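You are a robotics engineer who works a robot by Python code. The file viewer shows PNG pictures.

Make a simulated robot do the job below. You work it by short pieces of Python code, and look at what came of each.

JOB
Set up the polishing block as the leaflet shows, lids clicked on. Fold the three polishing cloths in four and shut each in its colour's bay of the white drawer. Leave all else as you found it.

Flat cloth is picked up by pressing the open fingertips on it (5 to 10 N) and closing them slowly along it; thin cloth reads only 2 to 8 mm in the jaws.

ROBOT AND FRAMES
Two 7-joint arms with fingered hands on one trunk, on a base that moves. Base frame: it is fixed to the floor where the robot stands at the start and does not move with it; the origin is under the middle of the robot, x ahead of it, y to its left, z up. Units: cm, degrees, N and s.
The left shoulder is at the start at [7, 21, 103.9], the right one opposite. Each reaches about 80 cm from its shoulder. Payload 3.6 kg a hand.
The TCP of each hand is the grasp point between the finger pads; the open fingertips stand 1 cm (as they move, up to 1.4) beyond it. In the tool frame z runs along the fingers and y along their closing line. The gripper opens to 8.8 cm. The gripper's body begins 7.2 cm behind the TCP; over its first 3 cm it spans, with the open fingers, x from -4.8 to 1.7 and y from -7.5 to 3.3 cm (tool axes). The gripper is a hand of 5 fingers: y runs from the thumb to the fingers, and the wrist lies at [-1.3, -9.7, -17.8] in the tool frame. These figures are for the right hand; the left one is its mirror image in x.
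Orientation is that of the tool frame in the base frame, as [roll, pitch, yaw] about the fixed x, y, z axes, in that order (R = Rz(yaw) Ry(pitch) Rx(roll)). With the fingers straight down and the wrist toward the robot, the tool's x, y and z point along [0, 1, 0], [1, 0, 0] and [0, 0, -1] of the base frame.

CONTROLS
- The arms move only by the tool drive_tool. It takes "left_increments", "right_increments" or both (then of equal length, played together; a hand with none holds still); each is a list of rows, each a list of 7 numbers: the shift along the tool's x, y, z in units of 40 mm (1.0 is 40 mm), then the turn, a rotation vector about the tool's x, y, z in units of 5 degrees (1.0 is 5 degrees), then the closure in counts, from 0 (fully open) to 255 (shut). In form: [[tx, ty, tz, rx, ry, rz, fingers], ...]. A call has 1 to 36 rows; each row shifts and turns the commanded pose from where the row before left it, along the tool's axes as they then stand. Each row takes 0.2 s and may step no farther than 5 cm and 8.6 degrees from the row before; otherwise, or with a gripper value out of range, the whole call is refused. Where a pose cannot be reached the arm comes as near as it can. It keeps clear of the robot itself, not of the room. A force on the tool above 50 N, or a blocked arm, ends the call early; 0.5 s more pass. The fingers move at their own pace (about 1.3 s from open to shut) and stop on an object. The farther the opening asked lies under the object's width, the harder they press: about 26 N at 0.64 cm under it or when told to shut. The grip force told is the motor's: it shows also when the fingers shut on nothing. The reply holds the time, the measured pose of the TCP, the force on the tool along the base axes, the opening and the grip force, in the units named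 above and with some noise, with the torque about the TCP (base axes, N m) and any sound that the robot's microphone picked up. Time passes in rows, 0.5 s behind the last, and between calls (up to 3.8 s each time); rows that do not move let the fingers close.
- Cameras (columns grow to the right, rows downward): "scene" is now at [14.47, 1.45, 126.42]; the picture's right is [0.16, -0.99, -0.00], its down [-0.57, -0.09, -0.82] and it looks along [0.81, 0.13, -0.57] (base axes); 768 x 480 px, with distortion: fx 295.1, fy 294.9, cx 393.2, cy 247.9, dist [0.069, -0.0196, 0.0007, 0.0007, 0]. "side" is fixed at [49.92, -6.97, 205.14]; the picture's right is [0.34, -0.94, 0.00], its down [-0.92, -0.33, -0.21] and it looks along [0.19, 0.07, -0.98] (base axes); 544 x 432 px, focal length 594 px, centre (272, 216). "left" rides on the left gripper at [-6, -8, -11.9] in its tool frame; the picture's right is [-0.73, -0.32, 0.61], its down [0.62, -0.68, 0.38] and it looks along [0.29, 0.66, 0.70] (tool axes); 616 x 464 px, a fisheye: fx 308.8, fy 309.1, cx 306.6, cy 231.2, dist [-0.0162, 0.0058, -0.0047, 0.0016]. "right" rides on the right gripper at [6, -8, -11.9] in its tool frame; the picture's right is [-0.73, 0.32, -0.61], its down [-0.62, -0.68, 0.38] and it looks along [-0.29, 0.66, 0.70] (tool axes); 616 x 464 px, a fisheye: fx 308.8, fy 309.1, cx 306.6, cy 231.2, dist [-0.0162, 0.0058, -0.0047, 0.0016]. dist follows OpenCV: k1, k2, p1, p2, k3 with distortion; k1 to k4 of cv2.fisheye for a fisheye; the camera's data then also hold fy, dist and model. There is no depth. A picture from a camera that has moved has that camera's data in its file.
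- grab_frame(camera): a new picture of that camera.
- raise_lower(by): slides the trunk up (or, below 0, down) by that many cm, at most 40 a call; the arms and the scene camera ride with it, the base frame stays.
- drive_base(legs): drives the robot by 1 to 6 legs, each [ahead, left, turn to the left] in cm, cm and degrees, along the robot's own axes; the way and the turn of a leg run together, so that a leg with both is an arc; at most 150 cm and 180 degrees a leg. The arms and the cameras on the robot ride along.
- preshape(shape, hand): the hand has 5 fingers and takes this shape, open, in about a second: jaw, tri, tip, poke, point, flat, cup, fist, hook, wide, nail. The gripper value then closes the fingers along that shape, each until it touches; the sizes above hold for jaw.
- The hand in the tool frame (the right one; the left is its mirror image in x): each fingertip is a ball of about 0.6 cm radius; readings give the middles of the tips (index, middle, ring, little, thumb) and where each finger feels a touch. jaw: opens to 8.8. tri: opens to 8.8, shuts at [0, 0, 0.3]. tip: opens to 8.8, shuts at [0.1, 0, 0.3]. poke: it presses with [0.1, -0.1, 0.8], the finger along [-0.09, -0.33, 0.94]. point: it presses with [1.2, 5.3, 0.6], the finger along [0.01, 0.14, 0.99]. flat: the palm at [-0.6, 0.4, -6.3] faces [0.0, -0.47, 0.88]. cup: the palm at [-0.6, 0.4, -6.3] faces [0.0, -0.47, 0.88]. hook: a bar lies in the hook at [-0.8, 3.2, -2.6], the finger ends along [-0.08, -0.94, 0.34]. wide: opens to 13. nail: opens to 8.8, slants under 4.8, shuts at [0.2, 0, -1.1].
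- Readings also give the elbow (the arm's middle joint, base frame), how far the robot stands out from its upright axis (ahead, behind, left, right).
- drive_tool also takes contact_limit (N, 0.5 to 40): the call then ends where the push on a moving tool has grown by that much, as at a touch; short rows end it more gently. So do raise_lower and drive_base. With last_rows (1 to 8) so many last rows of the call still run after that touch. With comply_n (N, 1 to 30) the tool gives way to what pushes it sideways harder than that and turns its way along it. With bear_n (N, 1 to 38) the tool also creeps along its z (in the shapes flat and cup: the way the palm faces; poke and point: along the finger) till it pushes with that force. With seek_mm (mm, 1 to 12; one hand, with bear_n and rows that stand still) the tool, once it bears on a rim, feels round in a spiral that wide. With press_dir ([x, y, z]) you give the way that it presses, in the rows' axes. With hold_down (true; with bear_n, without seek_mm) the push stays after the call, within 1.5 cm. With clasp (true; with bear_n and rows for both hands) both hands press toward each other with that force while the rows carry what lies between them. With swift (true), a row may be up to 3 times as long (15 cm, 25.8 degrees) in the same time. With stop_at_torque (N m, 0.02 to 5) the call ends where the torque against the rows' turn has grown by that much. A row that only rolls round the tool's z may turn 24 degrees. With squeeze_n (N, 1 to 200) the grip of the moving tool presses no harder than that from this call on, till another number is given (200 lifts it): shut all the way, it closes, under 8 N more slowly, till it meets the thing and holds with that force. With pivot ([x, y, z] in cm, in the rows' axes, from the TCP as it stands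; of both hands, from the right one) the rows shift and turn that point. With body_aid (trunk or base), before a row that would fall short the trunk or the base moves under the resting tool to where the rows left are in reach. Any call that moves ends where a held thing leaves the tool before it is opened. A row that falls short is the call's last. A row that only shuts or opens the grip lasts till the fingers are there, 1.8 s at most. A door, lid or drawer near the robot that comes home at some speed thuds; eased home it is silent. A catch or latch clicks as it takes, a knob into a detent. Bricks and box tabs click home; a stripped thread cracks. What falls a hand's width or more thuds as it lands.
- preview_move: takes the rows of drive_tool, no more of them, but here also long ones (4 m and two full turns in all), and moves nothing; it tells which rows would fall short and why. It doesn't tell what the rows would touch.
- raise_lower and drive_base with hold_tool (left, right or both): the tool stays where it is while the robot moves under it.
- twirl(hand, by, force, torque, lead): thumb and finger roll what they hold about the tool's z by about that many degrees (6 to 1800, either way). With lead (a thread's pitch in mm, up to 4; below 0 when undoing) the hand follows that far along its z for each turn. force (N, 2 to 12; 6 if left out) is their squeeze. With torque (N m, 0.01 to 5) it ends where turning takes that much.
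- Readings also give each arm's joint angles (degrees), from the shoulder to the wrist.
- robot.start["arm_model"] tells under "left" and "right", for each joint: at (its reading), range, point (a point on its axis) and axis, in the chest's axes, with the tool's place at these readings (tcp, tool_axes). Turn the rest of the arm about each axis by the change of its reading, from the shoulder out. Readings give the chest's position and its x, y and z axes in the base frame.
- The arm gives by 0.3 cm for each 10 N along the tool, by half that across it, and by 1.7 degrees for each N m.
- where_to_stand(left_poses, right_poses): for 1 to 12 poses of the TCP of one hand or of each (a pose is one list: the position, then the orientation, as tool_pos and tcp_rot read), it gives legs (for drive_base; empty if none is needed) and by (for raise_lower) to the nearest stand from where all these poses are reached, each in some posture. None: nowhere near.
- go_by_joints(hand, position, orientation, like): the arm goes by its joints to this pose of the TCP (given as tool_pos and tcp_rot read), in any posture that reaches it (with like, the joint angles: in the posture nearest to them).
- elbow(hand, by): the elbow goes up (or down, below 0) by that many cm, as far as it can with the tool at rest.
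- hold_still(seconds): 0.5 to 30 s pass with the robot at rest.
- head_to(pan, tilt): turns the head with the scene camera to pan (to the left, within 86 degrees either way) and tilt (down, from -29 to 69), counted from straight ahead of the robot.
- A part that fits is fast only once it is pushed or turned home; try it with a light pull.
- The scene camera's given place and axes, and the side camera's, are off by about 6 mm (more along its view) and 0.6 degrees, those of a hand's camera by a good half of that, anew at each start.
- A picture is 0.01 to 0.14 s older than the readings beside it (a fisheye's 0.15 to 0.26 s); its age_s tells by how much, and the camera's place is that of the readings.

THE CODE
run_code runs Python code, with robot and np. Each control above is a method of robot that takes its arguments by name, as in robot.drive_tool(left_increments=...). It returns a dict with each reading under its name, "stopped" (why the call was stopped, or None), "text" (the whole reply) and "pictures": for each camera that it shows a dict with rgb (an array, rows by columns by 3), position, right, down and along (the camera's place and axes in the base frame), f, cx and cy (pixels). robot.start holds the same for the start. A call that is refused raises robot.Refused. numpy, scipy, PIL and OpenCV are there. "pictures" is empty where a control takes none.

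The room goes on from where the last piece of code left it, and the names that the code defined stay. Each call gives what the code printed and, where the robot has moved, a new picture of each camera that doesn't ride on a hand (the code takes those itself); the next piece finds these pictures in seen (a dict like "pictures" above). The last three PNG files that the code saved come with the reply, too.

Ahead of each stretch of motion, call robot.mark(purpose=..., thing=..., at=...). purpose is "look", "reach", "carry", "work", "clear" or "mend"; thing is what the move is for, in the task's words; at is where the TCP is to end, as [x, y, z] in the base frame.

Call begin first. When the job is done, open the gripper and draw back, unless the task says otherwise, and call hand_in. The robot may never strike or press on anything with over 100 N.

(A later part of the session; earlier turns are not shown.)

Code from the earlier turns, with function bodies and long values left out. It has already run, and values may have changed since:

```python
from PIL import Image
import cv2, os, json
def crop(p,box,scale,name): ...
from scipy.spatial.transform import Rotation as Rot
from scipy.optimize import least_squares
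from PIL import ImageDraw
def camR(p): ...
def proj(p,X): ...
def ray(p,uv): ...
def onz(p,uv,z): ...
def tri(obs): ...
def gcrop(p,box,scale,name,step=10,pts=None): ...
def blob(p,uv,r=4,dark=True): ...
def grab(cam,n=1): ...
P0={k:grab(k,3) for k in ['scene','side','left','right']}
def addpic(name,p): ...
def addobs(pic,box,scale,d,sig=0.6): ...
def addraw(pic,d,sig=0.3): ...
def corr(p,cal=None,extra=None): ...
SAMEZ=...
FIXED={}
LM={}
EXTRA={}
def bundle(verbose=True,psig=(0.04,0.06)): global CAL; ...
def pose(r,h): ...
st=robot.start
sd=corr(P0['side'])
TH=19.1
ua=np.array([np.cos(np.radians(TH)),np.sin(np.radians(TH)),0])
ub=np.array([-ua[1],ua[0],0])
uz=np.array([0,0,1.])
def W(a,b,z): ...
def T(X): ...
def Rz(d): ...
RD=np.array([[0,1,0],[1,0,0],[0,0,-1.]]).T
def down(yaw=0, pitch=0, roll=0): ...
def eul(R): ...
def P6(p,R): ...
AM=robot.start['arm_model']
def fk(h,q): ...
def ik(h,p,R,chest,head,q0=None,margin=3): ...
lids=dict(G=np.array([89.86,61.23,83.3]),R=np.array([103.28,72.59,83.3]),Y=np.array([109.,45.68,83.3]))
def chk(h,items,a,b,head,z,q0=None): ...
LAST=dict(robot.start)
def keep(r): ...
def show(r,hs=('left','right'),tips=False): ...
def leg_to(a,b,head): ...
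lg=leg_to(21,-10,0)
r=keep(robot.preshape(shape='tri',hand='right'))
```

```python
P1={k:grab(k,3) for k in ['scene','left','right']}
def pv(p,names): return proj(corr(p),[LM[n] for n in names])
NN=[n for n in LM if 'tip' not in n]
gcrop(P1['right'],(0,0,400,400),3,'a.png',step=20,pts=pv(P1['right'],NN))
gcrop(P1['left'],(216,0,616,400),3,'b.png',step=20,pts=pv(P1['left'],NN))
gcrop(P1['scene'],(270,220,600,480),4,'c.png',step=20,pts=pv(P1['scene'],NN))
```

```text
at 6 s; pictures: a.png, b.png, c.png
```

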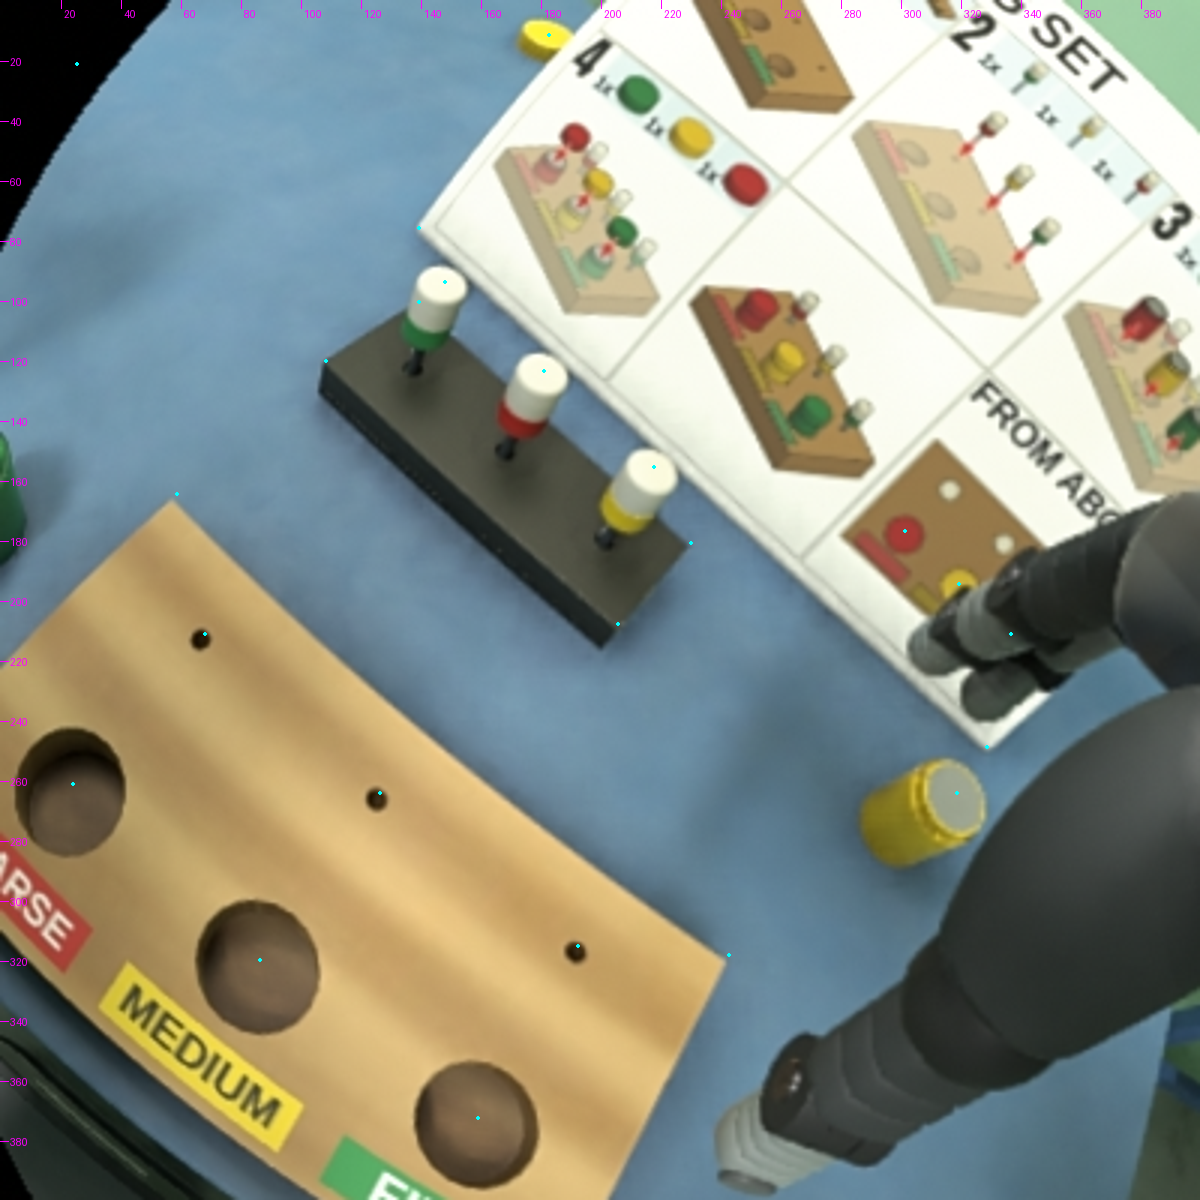

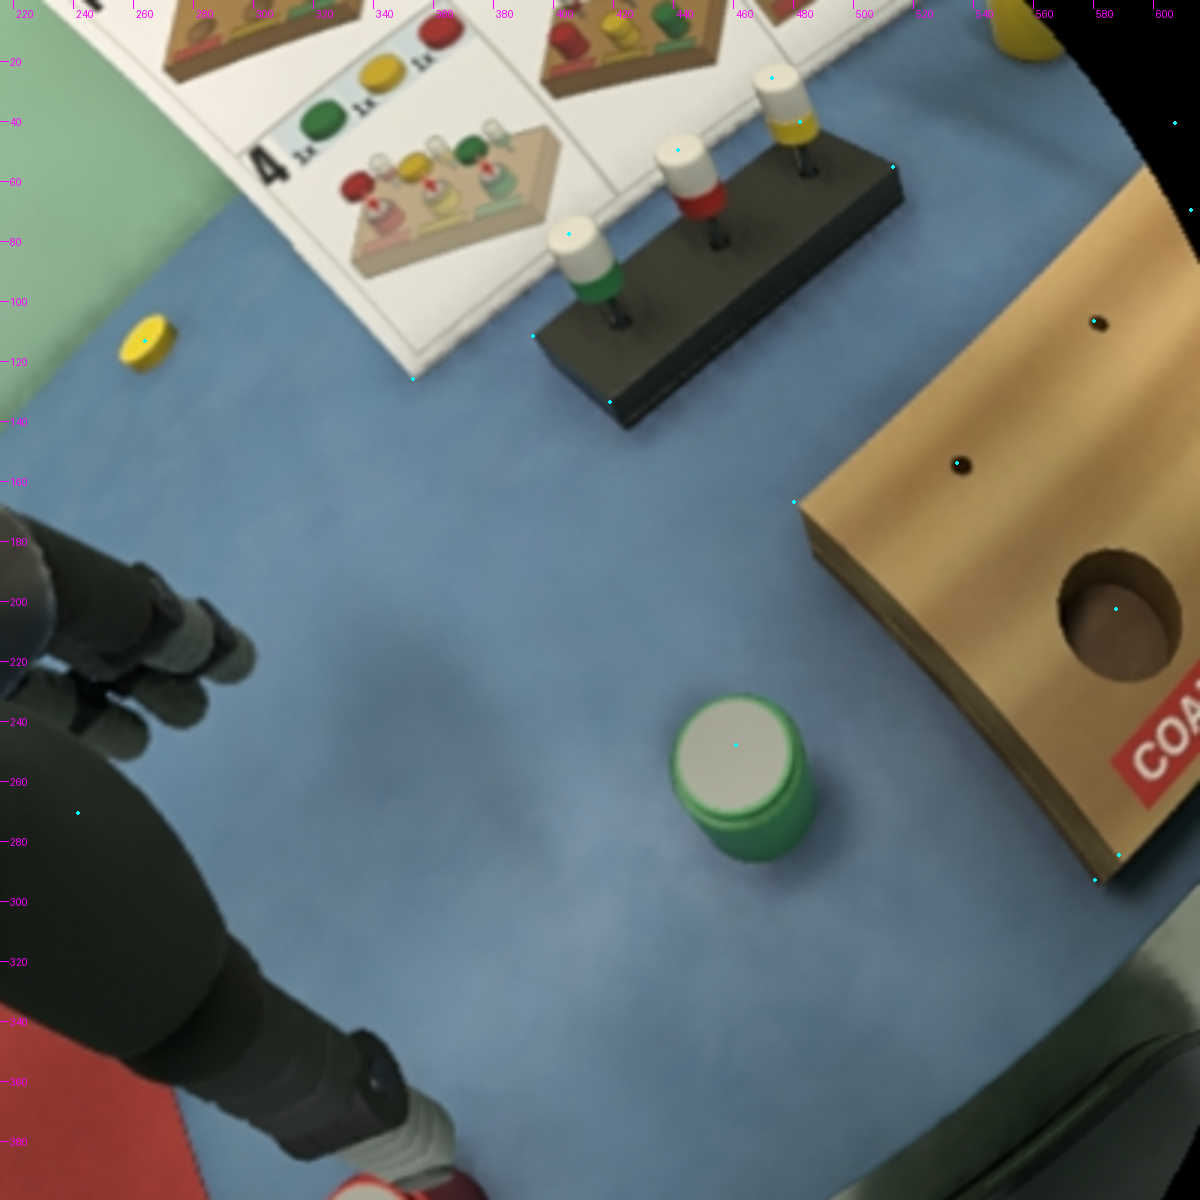

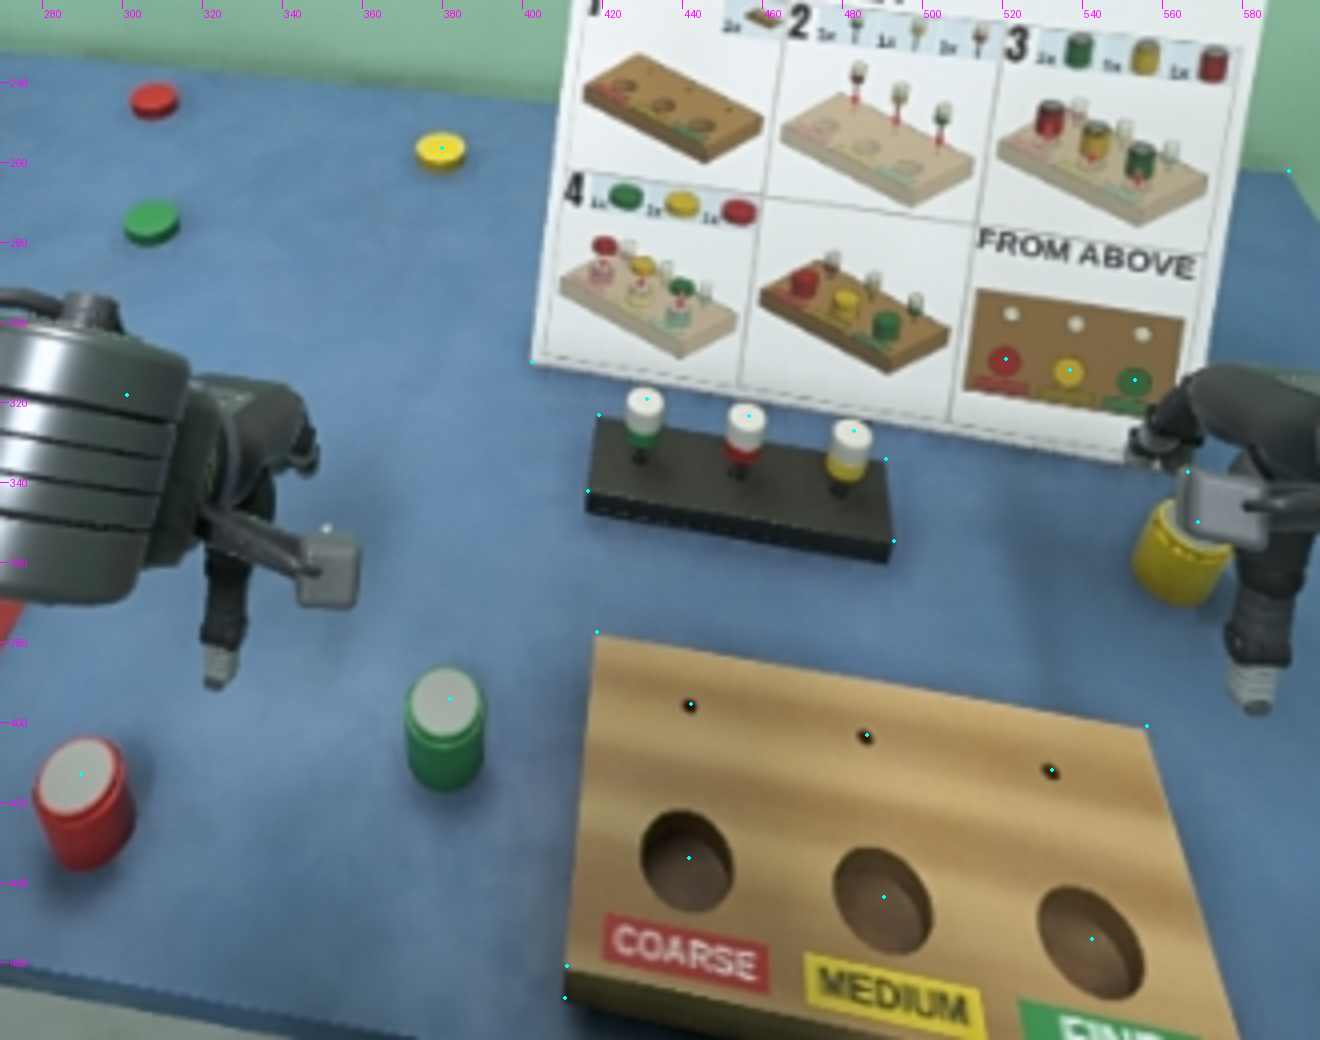

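```python
for k in P1: addpic(k+'1',P1[k])
addobs('right1',(0,0),3,dict(bTL=(173,499),bTR=(727,961),w0=(70,792),w1=(258,967),w2=(477,1124),bG=(441,286),bR=(541,375),bY=(650,471),jY=(953,799),lfBL=(417,231),lfBR=(989,750),aR=(903,535),hFL=(323,365),hBR=(689,547),sG=(413,368),sR=(506,450),sY=(605,539)))
addraw('right1',{f'h{i}':blob(P1['right'],np.array(uv)/3-.5,6) for i,uv in enumerate([(201,639),(376,799),(576,952)])})
addobs('left1',(216,0),3,dict(bTL=(798,506),w0=(1119,615),bG=(571,236),bR=(680,152),bY=(775,80),jG=(733,754),lfBL=(414,379),hBL=(534,336),hFL=(613,403),hFR=(895,167),lY=(143,339),sG=(621,321),sR=(720,241),sY=(808,170)))
addraw('left1',{f'h{i}':blob(P1['left'],np.array(uv)/3-.5+[216,0],6) for i,uv in enumerate([(961,465),(1098,323)])})
addobs('scene1',(270,220),4,dict(bTL=(595,634),bTR=(1147,729),bBL=(565,969),w0=(687,861),w1=(883,900),w2=(1090,942),bG=(646,401),bR=(748,417),bY=(853,433),jG=(445,702),jR=(78,775),lfBL=(531,364),aR=(1004,361),aY=(1069,372),aG=(1134,382),lY=(440,148),hBL=(598,416),hBR=(886,460),hFL=(586,492),hFR=(893,542),tBR=(1290,171),lG=(151,217),lR=(153,97),sG=(640,457),sR=(738,472),sY=(839,490)))
addraw('scene1',{f'h{i}':blob(P1['scene'],np.array(uv)/4-.5+[270,220],4) for i,uv in enumerate([(689,706),(866,737),(1050,771)])})
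addobs('side0',(0,0),4,dict(lG=(156,241)))
addraw('side0',dict(lR=(17.3,-7.8)),sig=3)
SAMEZ.append(['lG','lR','lY']); SAMEZ[3]+=['sG','sR','sY']
LS=bundle()
for n in LM:
    if 'tip' not in n: print(n,T(LM[n]),LS[n])
def ortho(p,z,a0,a1,b0,b1,ppc=20,name=None,ex=None):
    # top view at height z: picture up = +a, picture left = +b
    aa=np.arange(a1,a0,-1/ppc); bb=np.arange(b1,b0,-1/ppc); B,A=np.meshgrid(bb,aa)
    X=A.reshape(-1,1)*ua+B.reshape(-1,1)*ub+z*uz
    uv=proj(corr(p,extra=ex),X).reshape(A.shape+(2,)).astype(np.float32)
    im=cv2.remap(p['rgb'],uv[...,0],uv[...,1],cv2.INTER_CUBIC)
    if name:
        I=Image.fromarray(im); d=ImageDraw.Draw(I); stp=1 if ppc>=40 else 2 if ppc>=25 else 5
        for a in range(int(np.ceil(a0/stp))*stp,int(a1)+1,stp):
            y=(a1-a)*ppc; d.line([0,y,8,y],fill=(255,0,255)); d.text((10,y-5),str(a),fill=(255,0,255))
            for b in range(int(np.ceil(b0/stp))*stp,int(b1)+1,stp):
                x=(b1-b)*ppc; d.line([x-2,y,x+2,y],fill=(255,0,255)); d.line([x,y-2,x,y+2],fill=(255,0,255))
        for b in range(int(np.ceil(b0/stp))*stp,int(b1)+1,stp):
            x=(b1-b)*ppc; d.line([x,0,x,8],fill=(255,0,255)); d.text((x+2,8),str(b),fill=(255,0,255))
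        I.save(name)
    return im
ortho(P1['right'],LM['h0'][2],59,75,-36,-10,45,'a.png',EXTRA['right1'])
ortho(P1['left'],LM['jG'][2],63,73,-7,3,70,'b.png',EXTRA['left1'])
ortho(P1['right'],LM['bG'][2],80,90,-27,-8,60,'c.png',EXTRA['right1']);
```

```text
scene [ 0.18  0.02  0.25  0.47  0.19 -0.48] +- [0.12 0.1  0.08 0.11 0.12 0.09]
side [ 0.23  0.12  0.8  -0.16  0.21  0.02] +- [0.34 0.34 0.23 0.17 0.16 0.11]
left [ 0.05 -0.03 -0.   -0.18  0.24 -0.  ] +- [0.06 0.06 0.1  0.11 0.12 0.09]
right [0.35 0.08 0.12 0.02 0.24 0.36] +- [0.06 0.06 0.11 0.11 0.12 0.09]
rms 0.28792958541748387 bad [('left0', 'lefttip4', array([-1.3, -2.1]))]
aG [ 95.2  -41.38  87.38] [0.25 0.1  0.18]
aR [ 95.68 -33.84  87.32] [0.24 0.09 0.18]
aY [ 95.46 -37.64  87.3 ] [0.25 0.1  0.18]
bBL [58.55 -9.34 85.57] [0.1  0.06 0.11]
bBR [ 58.37 -36.18  85.57] [0.13 0.07 0.11]
bG [ 86.18 -11.17  89.67] [0.15 0.08 0.12]
bR [ 85.94 -17.14  89.66] [0.15 0.08 0.12]
bTL [73.51 -9.43 85.57] [0.12 0.07 0.11]
bTR [ 73.3  -36.34  85.57] [0.14 0.07 0.11]
bY [ 85.8  -23.07  89.66] [0.16 0.07 0.12]
bbL [58.63 -9.36 82.21] [0.13 0.07 0.15]
bbR [ 58.38 -36.23  82.21] [0.16 0.09 0.15]
cBR [59.72 22.32 82.27] [0.14 0.19 0.24]
cTR [87.55 23.34 82.57] [0.22 0.23 0.3 ]
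h0 [ 70.48 -14.38  85.58] [0.11 0.05 0.11]
h1 [ 70.39 -22.84  85.58] [0.11 0.05 0.11]
h2 [ 70.31 -31.32  85.57] [0.12 0.05 0.11]
hBL [89.19 -8.36 84.43] [0.17 0.1  0.13]
hBR [ 88.67 -26.19  84.43] [0.18 0.08 0.13]
hFL [83.2  -8.19 84.42] [0.14 0.08 0.13]
hFR [ 82.76 -25.88  84.43] [0.17 0.08 0.13]
jG [67.98 -2.49 87.  ] [0.11 0.07 0.13]
jR [62.08 13.65 87.  ] [0.11 0.12 0.13]
jY [ 84.99 -41.89  87.  ] [0.2  0.09 0.13]
lY [117.11   7.38  83.83] [0.31 0.22 0.26]
lfBL [94.75 -3.31 82.62] [0.2  0.12 0.19]
lfBR [ 92.55 -45.09  82.73] [0.28 0.12 0.25]
lfTL [110.31  -4.16 108.65] [1.94 0.66 0.33]
tBR [127.96 -63.74  82.21] [0.53 0.19 0.16]
tFR [ 56.41 -63.54  82.21] [0.23 0.18 0.16]
w0 [ 63.48 -14.32  85.57] [0.1  0.05 0.11]
w1 [ 63.4  -22.8   85.57] [0.11 0.05 0.11]
w2 [ 63.34 -31.25  85.57] [0.12 0.06 0.11]
lG [104.26  28.16  83.83] [0.24 0.26 0.26]
lR [120.48  34.61  83.83] [0.41 0.43 0.26]
sG [ 86.3  -11.22  84.43] [0.16 0.09 0.13]
sR [ 86.16 -17.21  84.43] [0.16 0.09 0.13]
sY [ 85.95 -23.18  84.43] [0.17 0.09 0.13]
at 6 s; pictures: a.png, b.png, c.png
```

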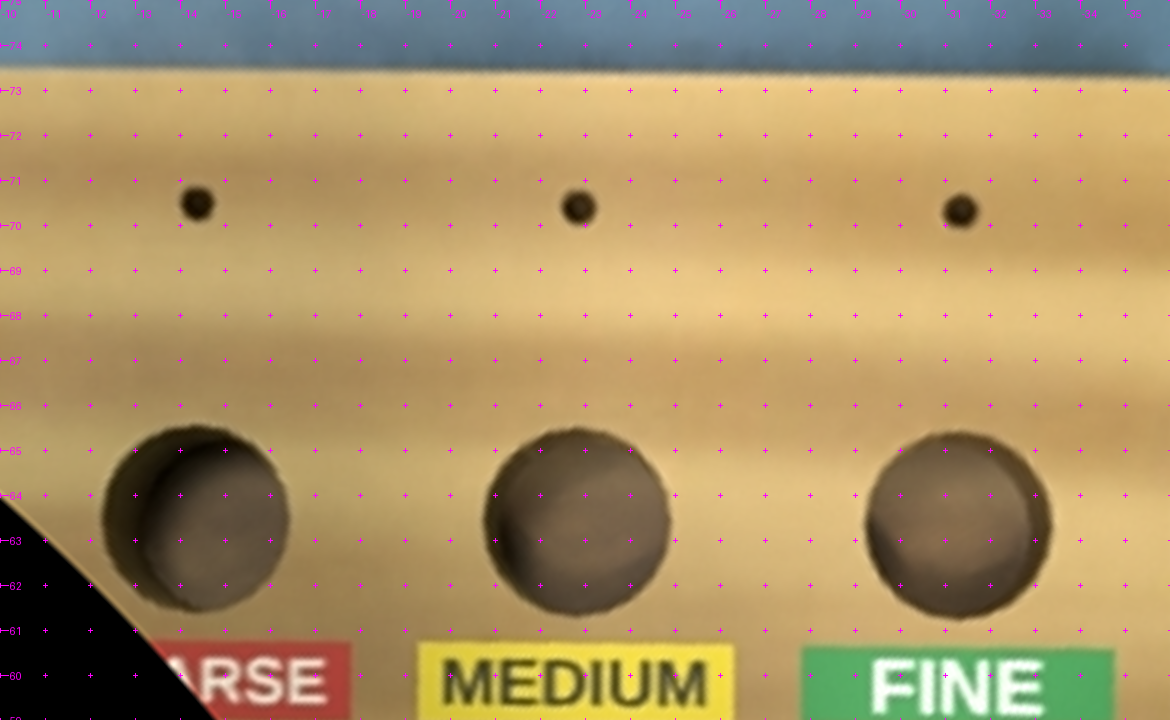

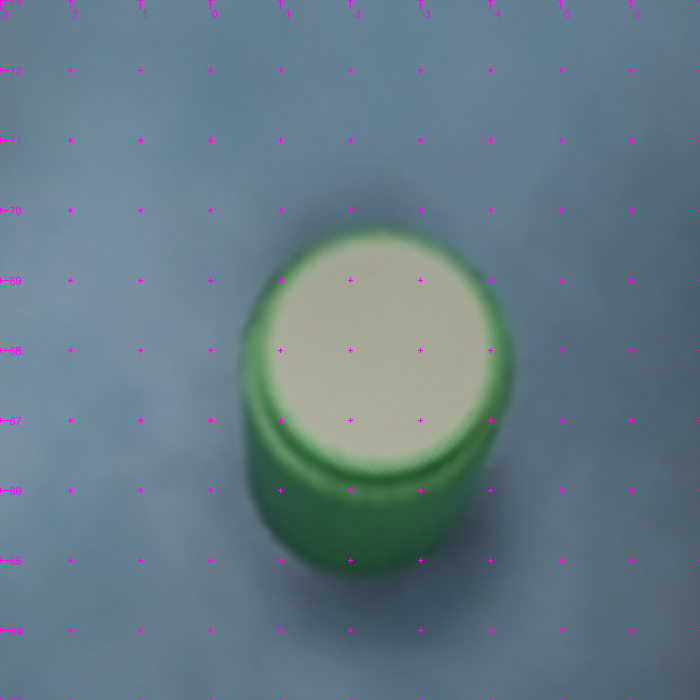

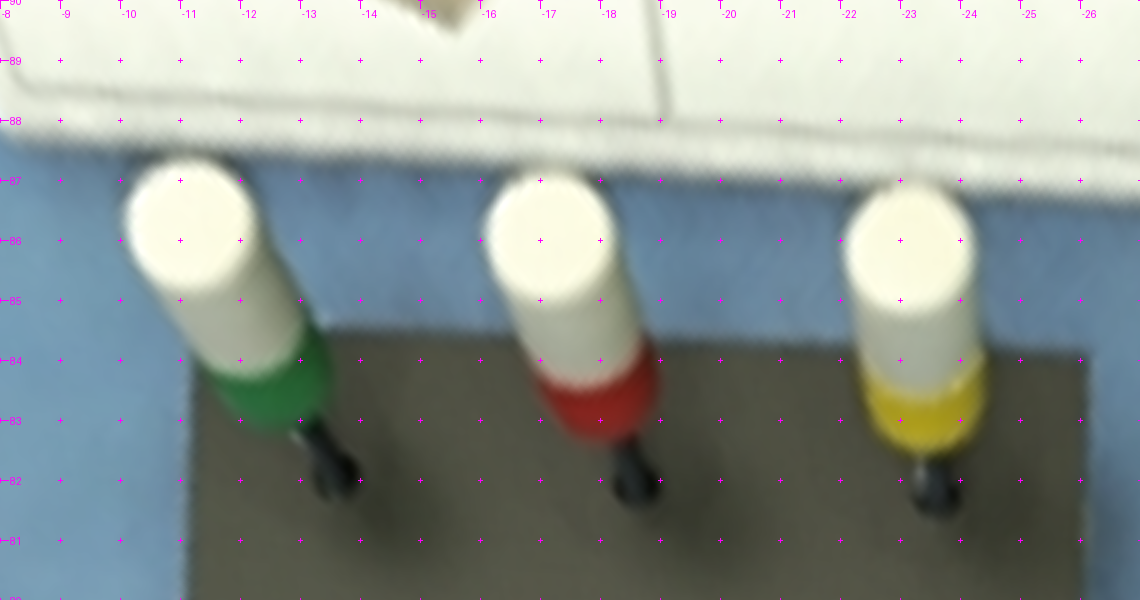

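```python
from scipy.spatial.transform import Slerp
GR={'left':0.,'right':0.}
def cnt(w): return float(np.clip(255*(1-w/8.8),0,255))
def cur(h): return pose(LAST,h)
def dense(p0,R0,g0,wps,blend=3.0):
    # wps: (p,R,g); corners rounded
    K=[(np.array(p0,float),R0,g0)]
    for w in wps:
        p=K[-1][0] if w[0] is None else np.array(w[0],float); R=K[-1][1] if len(w)<2 or w[1] is None else w[1]; g=K[-1][2] if len(w)<3 or w[2] is None else w[2]
        K.append((p,R,g))
    L=[max(np.linalg.norm(K[i+1][0]-K[i][0]),Rot.from_matrix(K[i][1].T@K[i+1][1]).magnitude()*180/np.pi*0.55,1e-3) for i in range(len(K)-1)]
    s=np.concatenate([[0],np.cumsum(L)]); P=np.array([k[0] for k in K]); G=np.array([k[2] for k in K]); SL=Slerp(s,Rot.from_matrix([k[1] for k in K]))
    def at(u):
        u=float(np.clip(u,0,s[-1])); p=np.array([np.interp(u,s,P[:,j]) for j in range(3)])
        for i in range(1,len(K)-1):
            bl=min(blend,L[i-1]/2,L[i]/2)
            if bl>0 and abs(u-s[i])<bl:
                t=(u-s[i]+bl)/(2*bl); A=P[i]-(P[i]-P[i-1])/L[i-1]*bl; B=P[i]+(P[i+1]-P[i])/L[i]*bl
                p=(1-t)**2*A+2*t*(1-t)*P[i]+t*t*B
        return p,SL(u).as_matrix(),float(np.interp(u,s,G))
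    return at,s[-1]
def prof(n):
    k=min(2.5,n/2); v=np.minimum(1,np.minimum((np.arange(n)+.6)/k,(n-np.arange(n)-.5)/k)); return np.cumsum(v)/v.sum()
def nrows(L,v):
    n=1
    while np.diff(np.concatenate([[0],prof(n)])).max()*L>v: n+=1
    return n
def torows(p,R,seq):
    rows=[]
    for q,Q,g in seq:
        rows.append([float(x) for x in list(R.T@(q-p)/4)+list(Rot.from_matrix(R.T@Q).as_rotvec(degrees=True)/5)+[np.clip(g,0,255)]]); p,R=q,Q
    return rows
def plan(W_,v=4.0,blend=3.0,n=None,start=None):
    D={h:dense(*(start[h] if start else cur(h)),GR[h],w,blend) for h,w in W_.items()}
    n=n or max(nrows(D[h][1],v) for h in D)
    return {h:torows(*(start[h] if start else cur(h)),[D[h][0](u*D[h][1]) for u in prof(n)]) for h in D}
def run(rows,quiet=False,tips=False,**kw):
    n=len(next(iter(rows.values()))); r=None
    for i in range(0,n,36):
        r=keep(robot.drive_tool(**{h+'_increments':rows[h][i:i+36] for h in rows},**kw))
        for h in rows: GR[h]=rows[h][i:i+36][-1][6]
        if r['stopped']: break
    if not quiet: show(r,list(rows),tips)
    return r
def go(h,*wps,v=4.0,blend=3.0,n=None,still=0,**kw):
    rows=plan({h:wps},v,blend,n); rows[h]+=[[0.]*6+[rows[h][-1][6]]]*still
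    return run(rows,**kw)
def go2(L,Rr,v=4.0,blend=3.0,n=None,still=0,**kw):
    rows=plan({'left':L,'right':Rr},v,blend,n)
    for h in rows: rows[h]+=[[0.]*6+[rows[h][-1][6]]]*still
    return run(rows,**kw)
def prev(W_,**kw):
    rows=plan(W_,**kw); print(robot.preview_move(**{h+'_increments':rows[h][:36] for h in rows})['text'])
def grip(h,g,n=1,**kw): return run({h:[[0.]*6+[float(g)]]*n},**kw)
def mark(p,t,at): robot.mark(purpose=p,thing=t,at=[round(float(x),1) for x in at])
RB=down(22)
bR=(LM['bR']+LM['sR'])/2; bR[2]=LM['bR'][2]
wp=[(bR+[0,0,3.0],RB,cnt(4.6))]
prev({'right':wp+[(bR+[0,0,-1.5],RB,None)]})
mark('reach','red bob',bR-[0,0,1.5])
r=go('right',(bR+W(-2,-1.5,6.5),RB,cnt(4.6)),*wp,tips=True)
print('target',T(bR+[0,0,3]))
P2=grab('right',2)
gcrop(P2,(100,130,420,450),3.5,'a.png',step=20,pts=pv(P2,NN+['sG','sR','sY']))
```

```text
every row is in reach
right fingertips at the last pose, as now bent (base frame): [[90.2, 15.7, 88.2], [91.2, 14.7, 88.1], [87.9, 10.0, 92.5], [88.5, 9.1, 93.0], [83.2, 8.7, 88.3]]
t 9.5 stopped None
  right T [ 85.98 -17.1   92.85] rot [  0.1  -0.  -21.9] F [-0.16 -0.16  0.3 ] M [0.02 0.02 0.  ] w 4.54 gf 0.1 q [92.6, 22.8, -115.1, 76.7, 69.0, -37.5, 48.2]
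   tips [[0.65, 2.82, 0.3], [-0.77, 2.88, 0.29], [-2.08, -0.59, -4.55], [-3.05, -0.74, -5.24], [-0.01, -2.84, 0.19]]
  > right joints allow a turn about the tool's z of: [90.0, -10.0]
target [ 86.05 -17.18  92.66]
at 9 s; pictures: scene, side, a.png
```

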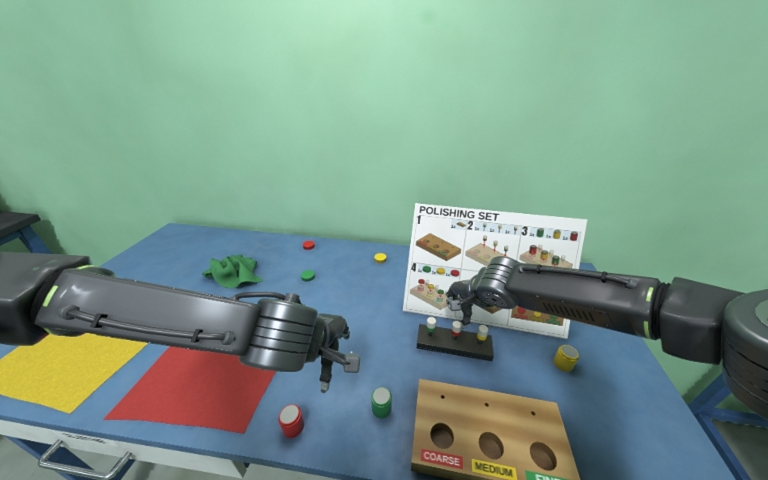

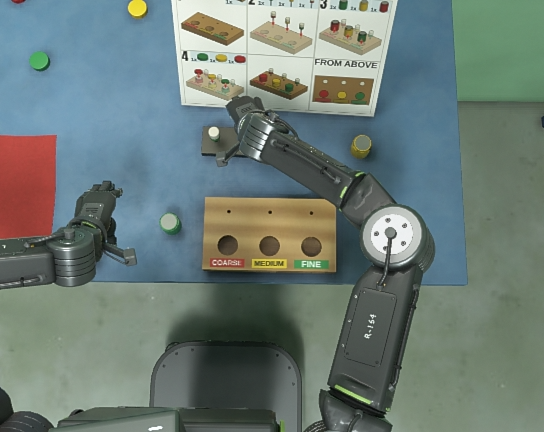

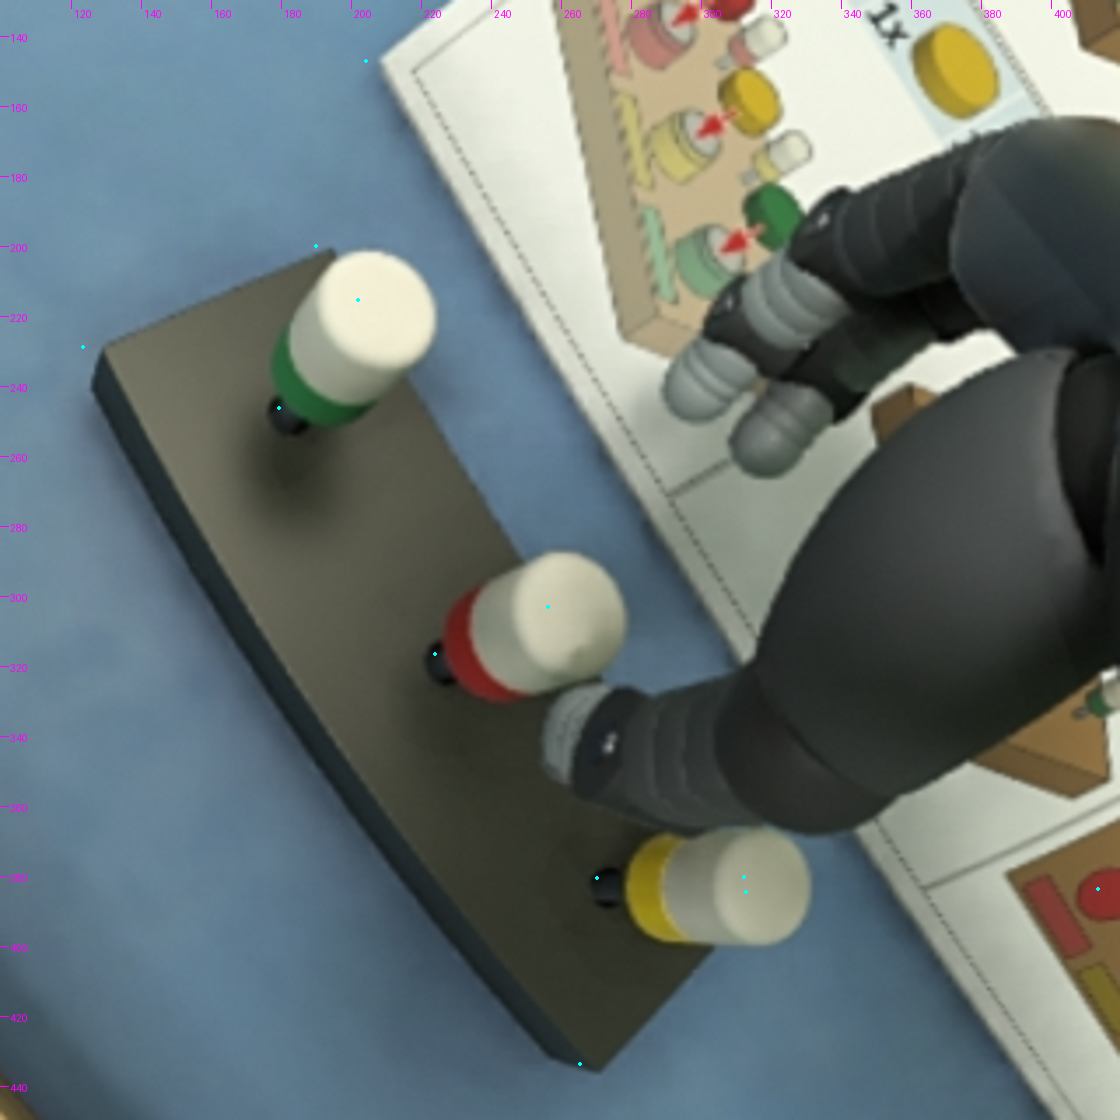

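```python
addpic('right2',P2)
addobs('right2',(100,130),3.5,dict(bG=(378,309),bR=(569,613),bY=(762,886),sG=(290,413),sR=(446,663),sY=(608,888),hFL=(105,349),hBL=(332,249),hFR=(598,1073),lfBL=(380,62),aR=(1108,893)))
def addtips(pic,h,r,box,scale,d,sig=0.8):
    p,R=pose(r,h)
    for i,uv in d.items():
        FIXED[f'{pic}tip{i}']=(p+R@np.array(r[h+'_fingertips'][i]),0.05); addobs(pic,box,scale,{f'{pic}tip{i}':uv},sig)
addtips('right2','right',r,(100,130),3.5,{0:(700,385),1:(766,440)})
p,R=pose(r,'right'); print(R.T@(P2['position']-p),R.T@P2['along'])
LS=bundle()
for n in LM:
    if 'tip' not in n and n[0] in 'bhswjl': print(n,T(LM[n]),LS[n])
for k in EXTRA: print(k,EXTRA[k])
```

```text
[  5.84  -7.84 -11.98] [-0.29  0.66  0.69]
scene [ 0.08  0.02  0.32  0.45  0.36 -0.4 ] +- [0.11 0.1  0.08 0.1  0.1  0.09]
side [ 0.25  0.16  0.98 -0.17  0.23  0.21] +- [0.34 0.34 0.2  0.16 0.16 0.1 ]
left [ 0.06 -0.03  0.01 -0.04  0.32  0.12] +- [0.06 0.06 0.1  0.1  0.11 0.09]
right [ 0.22  0.09  0.1  -0.09  0.31  0.44] +- [0.06 0.05 0.11 0.1  0.11 0.08]
rms 0.3293048419152182 bad [('left0', 'lefttip4', array([-1.1, -2.1]))]
bBL [58.53 -9.39 85.61] [0.09 0.05 0.1 ]
bBR [ 58.27 -36.18  85.61] [0.11 0.07 0.1 ]
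bG [ 86.1  -11.35  89.7 ] [0.11 0.06 0.11]
bR [ 85.86 -17.27  89.7 ] [0.12 0.05 0.11]
bTL [73.47 -9.52 85.61] [0.09 0.05 0.1 ]
bTR [ 73.17 -36.38  85.61] [0.12 0.06 0.1 ]
bY [ 85.65 -23.2   89.7 ] [0.12 0.05 0.11]
bbL [58.6  -9.41 82.26] [0.12 0.07 0.15]
bbR [ 58.27 -36.23  82.26] [0.15 0.08 0.15]
h0 [ 70.43 -14.46  85.61] [0.09 0.04 0.1 ]
h1 [ 70.3  -22.9   85.62] [0.09 0.04 0.1 ]
h2 [ 70.19 -31.35  85.61] [0.1  0.04 0.1 ]
hBL [89.16 -8.51 84.47] [0.12 0.07 0.12]
hBR [ 88.53 -26.29  84.47] [0.14 0.07 0.12]
hFL [83.23 -8.33 84.46] [0.11 0.06 0.12]
hFR [ 82.64 -26.04  84.47] [0.12 0.06 0.12]
jG [67.97 -2.57 87.03] [0.09 0.07 0.13]
jR [62.14 13.56 87.03] [0.1  0.11 0.13]
jY [ 84.82 -41.96  87.03] [0.17 0.08 0.13]
lY [117.06   7.1   83.86] [0.28 0.19 0.25]
lfBL [94.73 -3.48 82.65] [0.15 0.1  0.17]
lfBR [ 92.33 -45.17  82.79] [0.25 0.1  0.24]
lfTL [109.99  -4.37 108.68] [1.92 0.65 0.33]
w0 [ 63.43 -14.37  85.6 ] [0.08 0.05 0.1 ]
w1 [ 63.33 -22.84  85.61] [0.09 0.05 0.1 ]
w2 [ 63.25 -31.27  85.61] [0.1  0.05 0.1 ]
lG [104.3   27.9   83.86] [0.22 0.24 0.25]
lR [120.47  34.25  83.86] [0.39 0.41 0.25]
sG [ 86.17 -11.33  84.48] [0.11 0.06 0.12]
sR [ 85.96 -17.33  84.48] [0.12 0.06 0.12]
sY [ 85.73 -23.28  84.48] [0.12 0.06 0.12]
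left0 [-0.02  0.03  0.01  0.   -0.   -0.02]
right0 [ 0.01 -0.06  0.04 -0.03 -0.01 -0.03]
scene0 [ 0.01  0.02  0.01  0.02 -0.06  0.02]
side0 [-0. -0. -0. -0.  0. -0.]
left1 [ 0.03 -0.02 -0.01 -0.02  0.01  0.  ]
right1 [ 0.03 -0.03  0.03 -0.01 -0.04 -0.07]
scene1 [ 0.   -0.02 -0.01 -0.04  0.03 -0.02]
right2 [-0.11  0.05 -0.1   0.02  0.07  0.06]
at 9 s; pictures: none, as the robot has not moved
```

```python
q=grab('left'); print(np.array(q['position']),P1['left']['position'],np.round(q['along'],4).tolist(),np.round(P1['left']['along'],4).tolist())
print(LAST['left_tool_pos'],LAST['left_tcp_rot'])
for nm,pic,rr,h in [('r0',P0['right'],st,'right'),('l0',P0['left'],st,'left'),('r2',P2,r,'right'),('l2',q,r,'left')]:
    p,R=pose(rr,h); print(nm,R.T@(pic['position']-p),(R.T@camR(pic)).T.round(3).tolist())
print(seen['scene']['position'],P1['scene']['position'])
```

```text
[ 55.35  18.24 111.24] [ 55.26  18.24 111.29] [0.5265, 0.4857, -0.6978] [0.528, 0.4855, -0.6969]
[60.94, 26.62, 99.29] [-179.9, 0.2, 108.9]
r0 [  5.99  -7.92 -11.73] [[-0.726, 0.325, -0.607], [-0.625, -0.68, 0.383], [-0.288, 0.657, 0.697]]
l0 [ -5.97  -8.03 -11.85] [[-0.726, -0.322, 0.608], [0.624, -0.68, 0.385], [0.29, 0.659, 0.694]]
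r2 [  5.84  -7.84 -11.98] [[-0.725, 0.32, -0.61], [-0.623, -0.681, 0.384], [-0.293, 0.659, 0.693]]
l2 [ -6.16  -8.02 -11.91] [[-0.722, -0.326, 0.61], [0.627, -0.68, 0.379], [0.291, 0.657, 0.696]]
[ 37.5    3.44 144.16] [ 37.42   3.31 144.18]
at 9 s; pictures: none, as the robot has not moved
```

```python
def orth(M): u,s,vt=np.linalg.svd(M); return u@vt
MR={'right':orth(np.array([[-0.725,0.322,-0.608],[-0.624,-0.680,0.383],[-0.290,0.658,0.695]]).T),'left':orth(np.array([[-0.725,-0.322,0.608],[0.624,-0.680,0.383],[0.290,0.658,0.695]]).T)}
MP={'right':np.array([6,-8,-11.9]),'left':np.array([-6,-8,-11.9])}
def toolpic(p,ex=None):
    h=p['cam']; R=camR(p)@MR[h].T; pos=np.array(p['position'])-R@MP[h]
    if ex is not None: pos=pos+ex[:3]; R=Rot.from_rotvec(np.radians(ex[3:])).as_matrix()@R
    return pos,R
def setcur(h,p,R): LAST[h+'_tool_pos']=list(p); LAST[h+'_tcp_rot']=list(eul(R))
p,R=toolpic(P2,EXTRA['right2']); print(T(p),T(cur('right')[0]))
setcur('right',p,R)
bR=(LM['bR']*2+LM['sR'])/3; bR[2]=88.5
g=bR-RB@np.array([-0.04,0.06,0])
r=go('right',(g,RB,None),v=2.0)
r=grip('right',255,1,squeeze_n=14,tips=True)
mark('carry','red bob',LM['h0']+[0,0,5])
r=go('right',(cur('right')[0]+[0,0,4.0],None,None),v=1.5,tips=True)
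P3={k:grab(k,2) for k in ['right','left','scene']}
gcrop(P3['right'],(150,200,370,400),5,'a.png',step=20)
gcrop(P3['left'],(330,0,530,160),5,'b.png',step=20)
```

```text
[ 86.12 -17.14  92.85] [ 85.98 -17.1   92.85]
t 10.6 stopped None
  right T [ 85.74 -17.26  88.47] rot [  0.2  -0.1 -22.3] F [-0.79  0.17 -0.6 ] M [0.01 0.02 0.03] w 4.54 gf 0.0 q [87.2, 21.6, -115.4, 73.3, 64.7, -34.3, 49.3]
  > right joints allow a turn about the tool's z of: [90.0, -10.0]
t 12.8 stopped None
  right T [ 85.69 -17.23  88.34] rot [  0.1  -0.1 -22.3] F [0.22 0.03 0.6 ] M [ 0.02  0.02 -0.01] w 1.45 gf 13.9 q [87.1, 21.6, -115.4, 73.1, 64.8, -34.2, 49.2]
   tips [[0.68, 1.11, 0.26], [-0.65, 1.27, 0.25], [-2.08, -0.58, -5.07], [-3.01, -0.65, -5.51], [0.06, -1.52, 0.21]]
  > left_mean force: [0.04, -0.1, 0.01]
  > right_mean force: [0.02, 0.05, 0.42]
  > right_touch: [[0.47, 0.73, 0.22], [-0.56, 1.1, 0.29], -, -, [-0.02, -1.13, 0.19]]
  > right joints allow a turn about the tool's z of: [90.0, -10.0]
t 14.2 stopped None
  right T [ 85.74 -17.41  92.45] rot [  0.1  -0.1 -22.3] F [ 0.21 -0.6  -0.2 ] M [ 0.03 -0.04  0.02] w 1.29 gf 14.4 q [92.1, 23.5, -115.0, 77.4, 68.3, -37.2, 48.1]
   tips [[0.78, 0.88, 0.27], [-0.65, 1.27, 0.25], [-2.12, -0.53, -5.5], [-3.13, -0.48, -5.88], [0.06, -1.52, 0.21]]
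  > right_touch: [[0.58, 0.68, 0.35], [-0.61, 0.93, 0.39], -, -, [0.01, -1.07, 0.13]]
  > right joints allow a turn about the tool's z of: [90.0, -10.0]
at 14 s; pictures: scene, side, a.png, b.png
```

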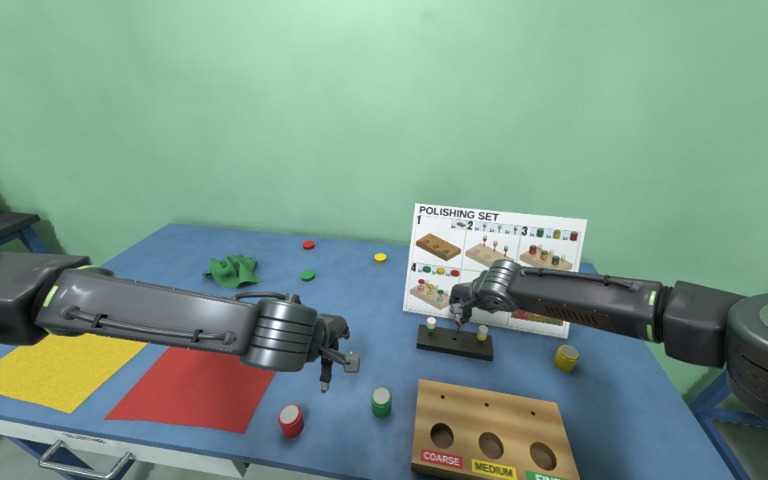

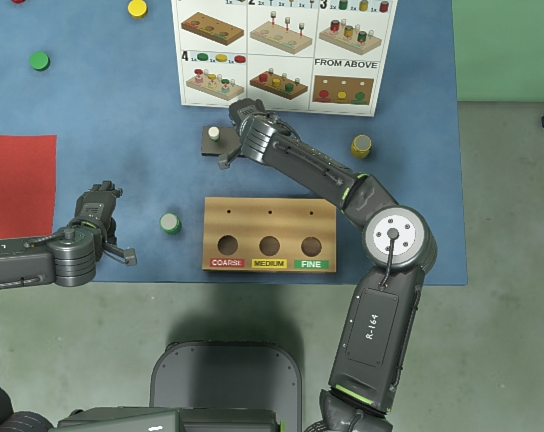

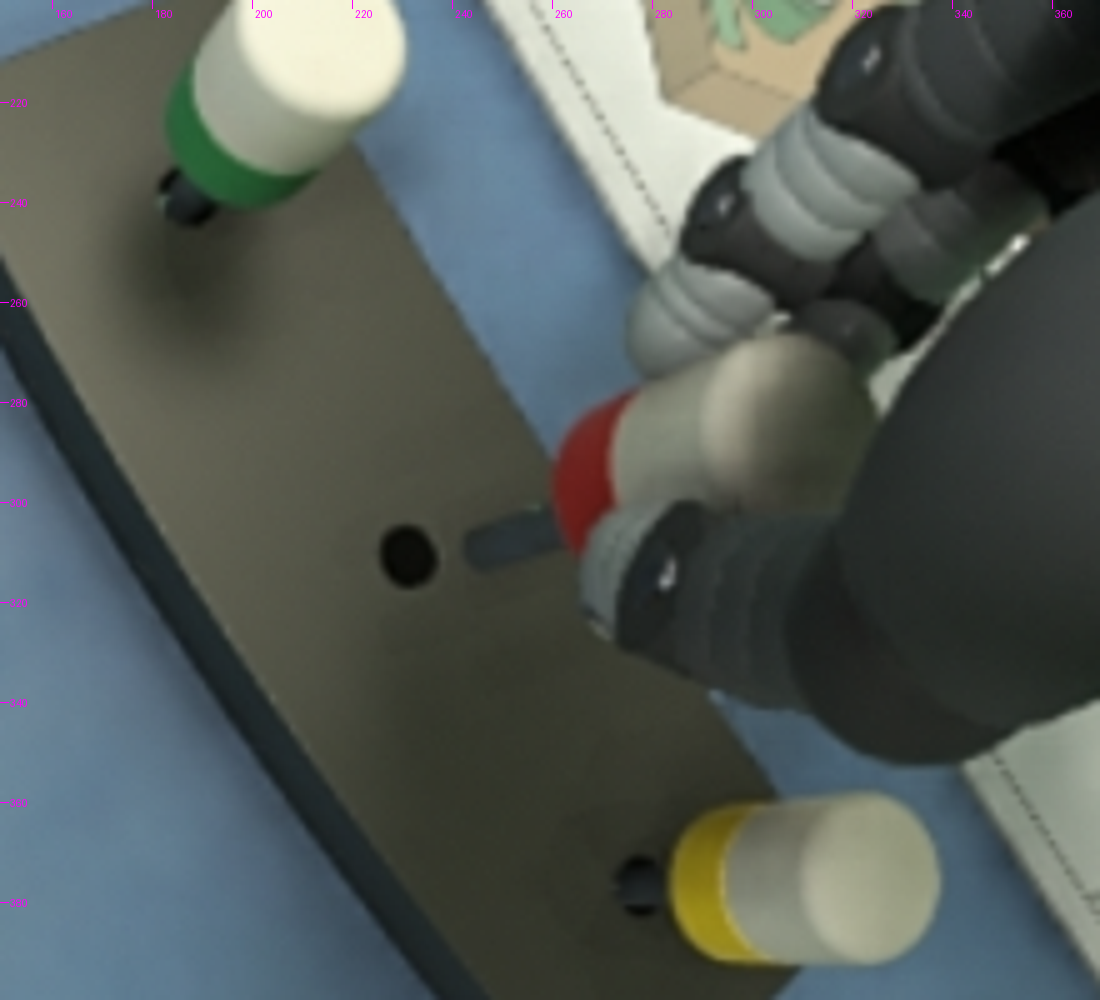

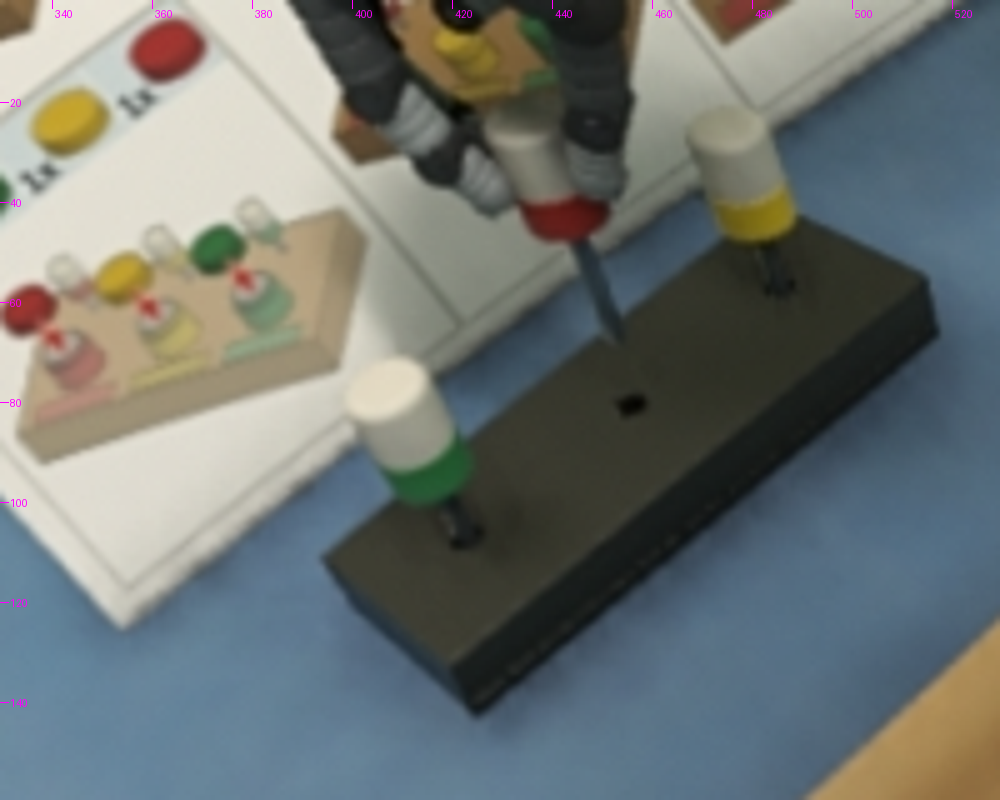

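```python
def px(box,scale,XY): return np.array([box[0]+XY[0]/scale-.5,box[1]+XY[1]/scale-.5])
cr,cl=corr(P3['right']),corr(P3['left'])
tip,e=tri([(cr,px((150,200),5,(488,547))),(cl,px((330,0),5,(618,337)))]); top,e2=tri([(cr,px((150,200),5,(790,425))),(cl,px((330,0),5,(525,115)))])
hole,e3=tri([(cr,px((150,200),5,(408,556))),(cl,px((330,0),5,(631,405)))])
p,R=toolpic(P3['right']); print(T(p),T(tip),e,T(top),e2,T(hole),e3,T(LM['sR']))
tipT=R.T@(tip-p); print(tipT,R.T@(top-p))
setcur('right',p,R)
tgt=LM['h0']+[0,0,0.9]-RB@tipT
r=go('right',((p+tgt)/2+[0,0,1.8],RB,None),(tgt,RB,None),v=3.5,blend=6,tips=True)
P4={k:grab(k,2) for k in ['right','left','scene']}
gcrop(P4['right'],(190,240,340,360),7,'a.png',step=20,pts=pv(P4['right'],['h0']))
gcrop(P4['left'],(470,70,590,190),7,'b.png',step=20,pts=pv(P4['left'],['h0']))
gcrop(P4['scene'],(400,340,490,420),8,'c.png',step=20,pts=pv(P4['scene'],['h0']))
```

```text
[ 85.75 -17.4   92.36] [ 85.91 -17.63  86.59] [array([-0.2,  1.3]), array([-0.7, -0. ])] [ 85.26 -17.47  93.75] [array([-0.4,  1.4]), array([-0.6, -0.1])] [ 85.96 -17.29  84.46] [array([-0.1,  0.4]), array([-0.2, -0. ])] [ 85.96 -17.33  84.48]
[-0.28  0.08  5.77] [ 0.12 -0.49 -1.39]
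t 16.1 stopped None
  right T [ 70.29 -14.23  92.54] rot [ -0.   -0.1 -21.8] F [ 0.28 -0.41 -0.5 ] M [-0.01  0.03  0.02] w 1.29 gf 14.1 q [92.6, 31.4, -115.0, 115.7, 41.1, -56.6, 82.8]
   tips [[0.78, 0.88, 0.27], [-0.65, 1.27, 0.25], [-2.12, -0.53, -5.5], [-3.13, -0.48, -5.88], [0.06, -1.52, 0.21]]
  > right_touch: [[0.65, 0.78, 0.42], [-0.59, 0.92, 0.46], -, -, [0.02, -1.11, 0.15]]
  > right joints allow a turn about the tool's z of: [120.0, -40.0]
at 16 s; pictures: scene, side, a.png, b.png, c.png
```

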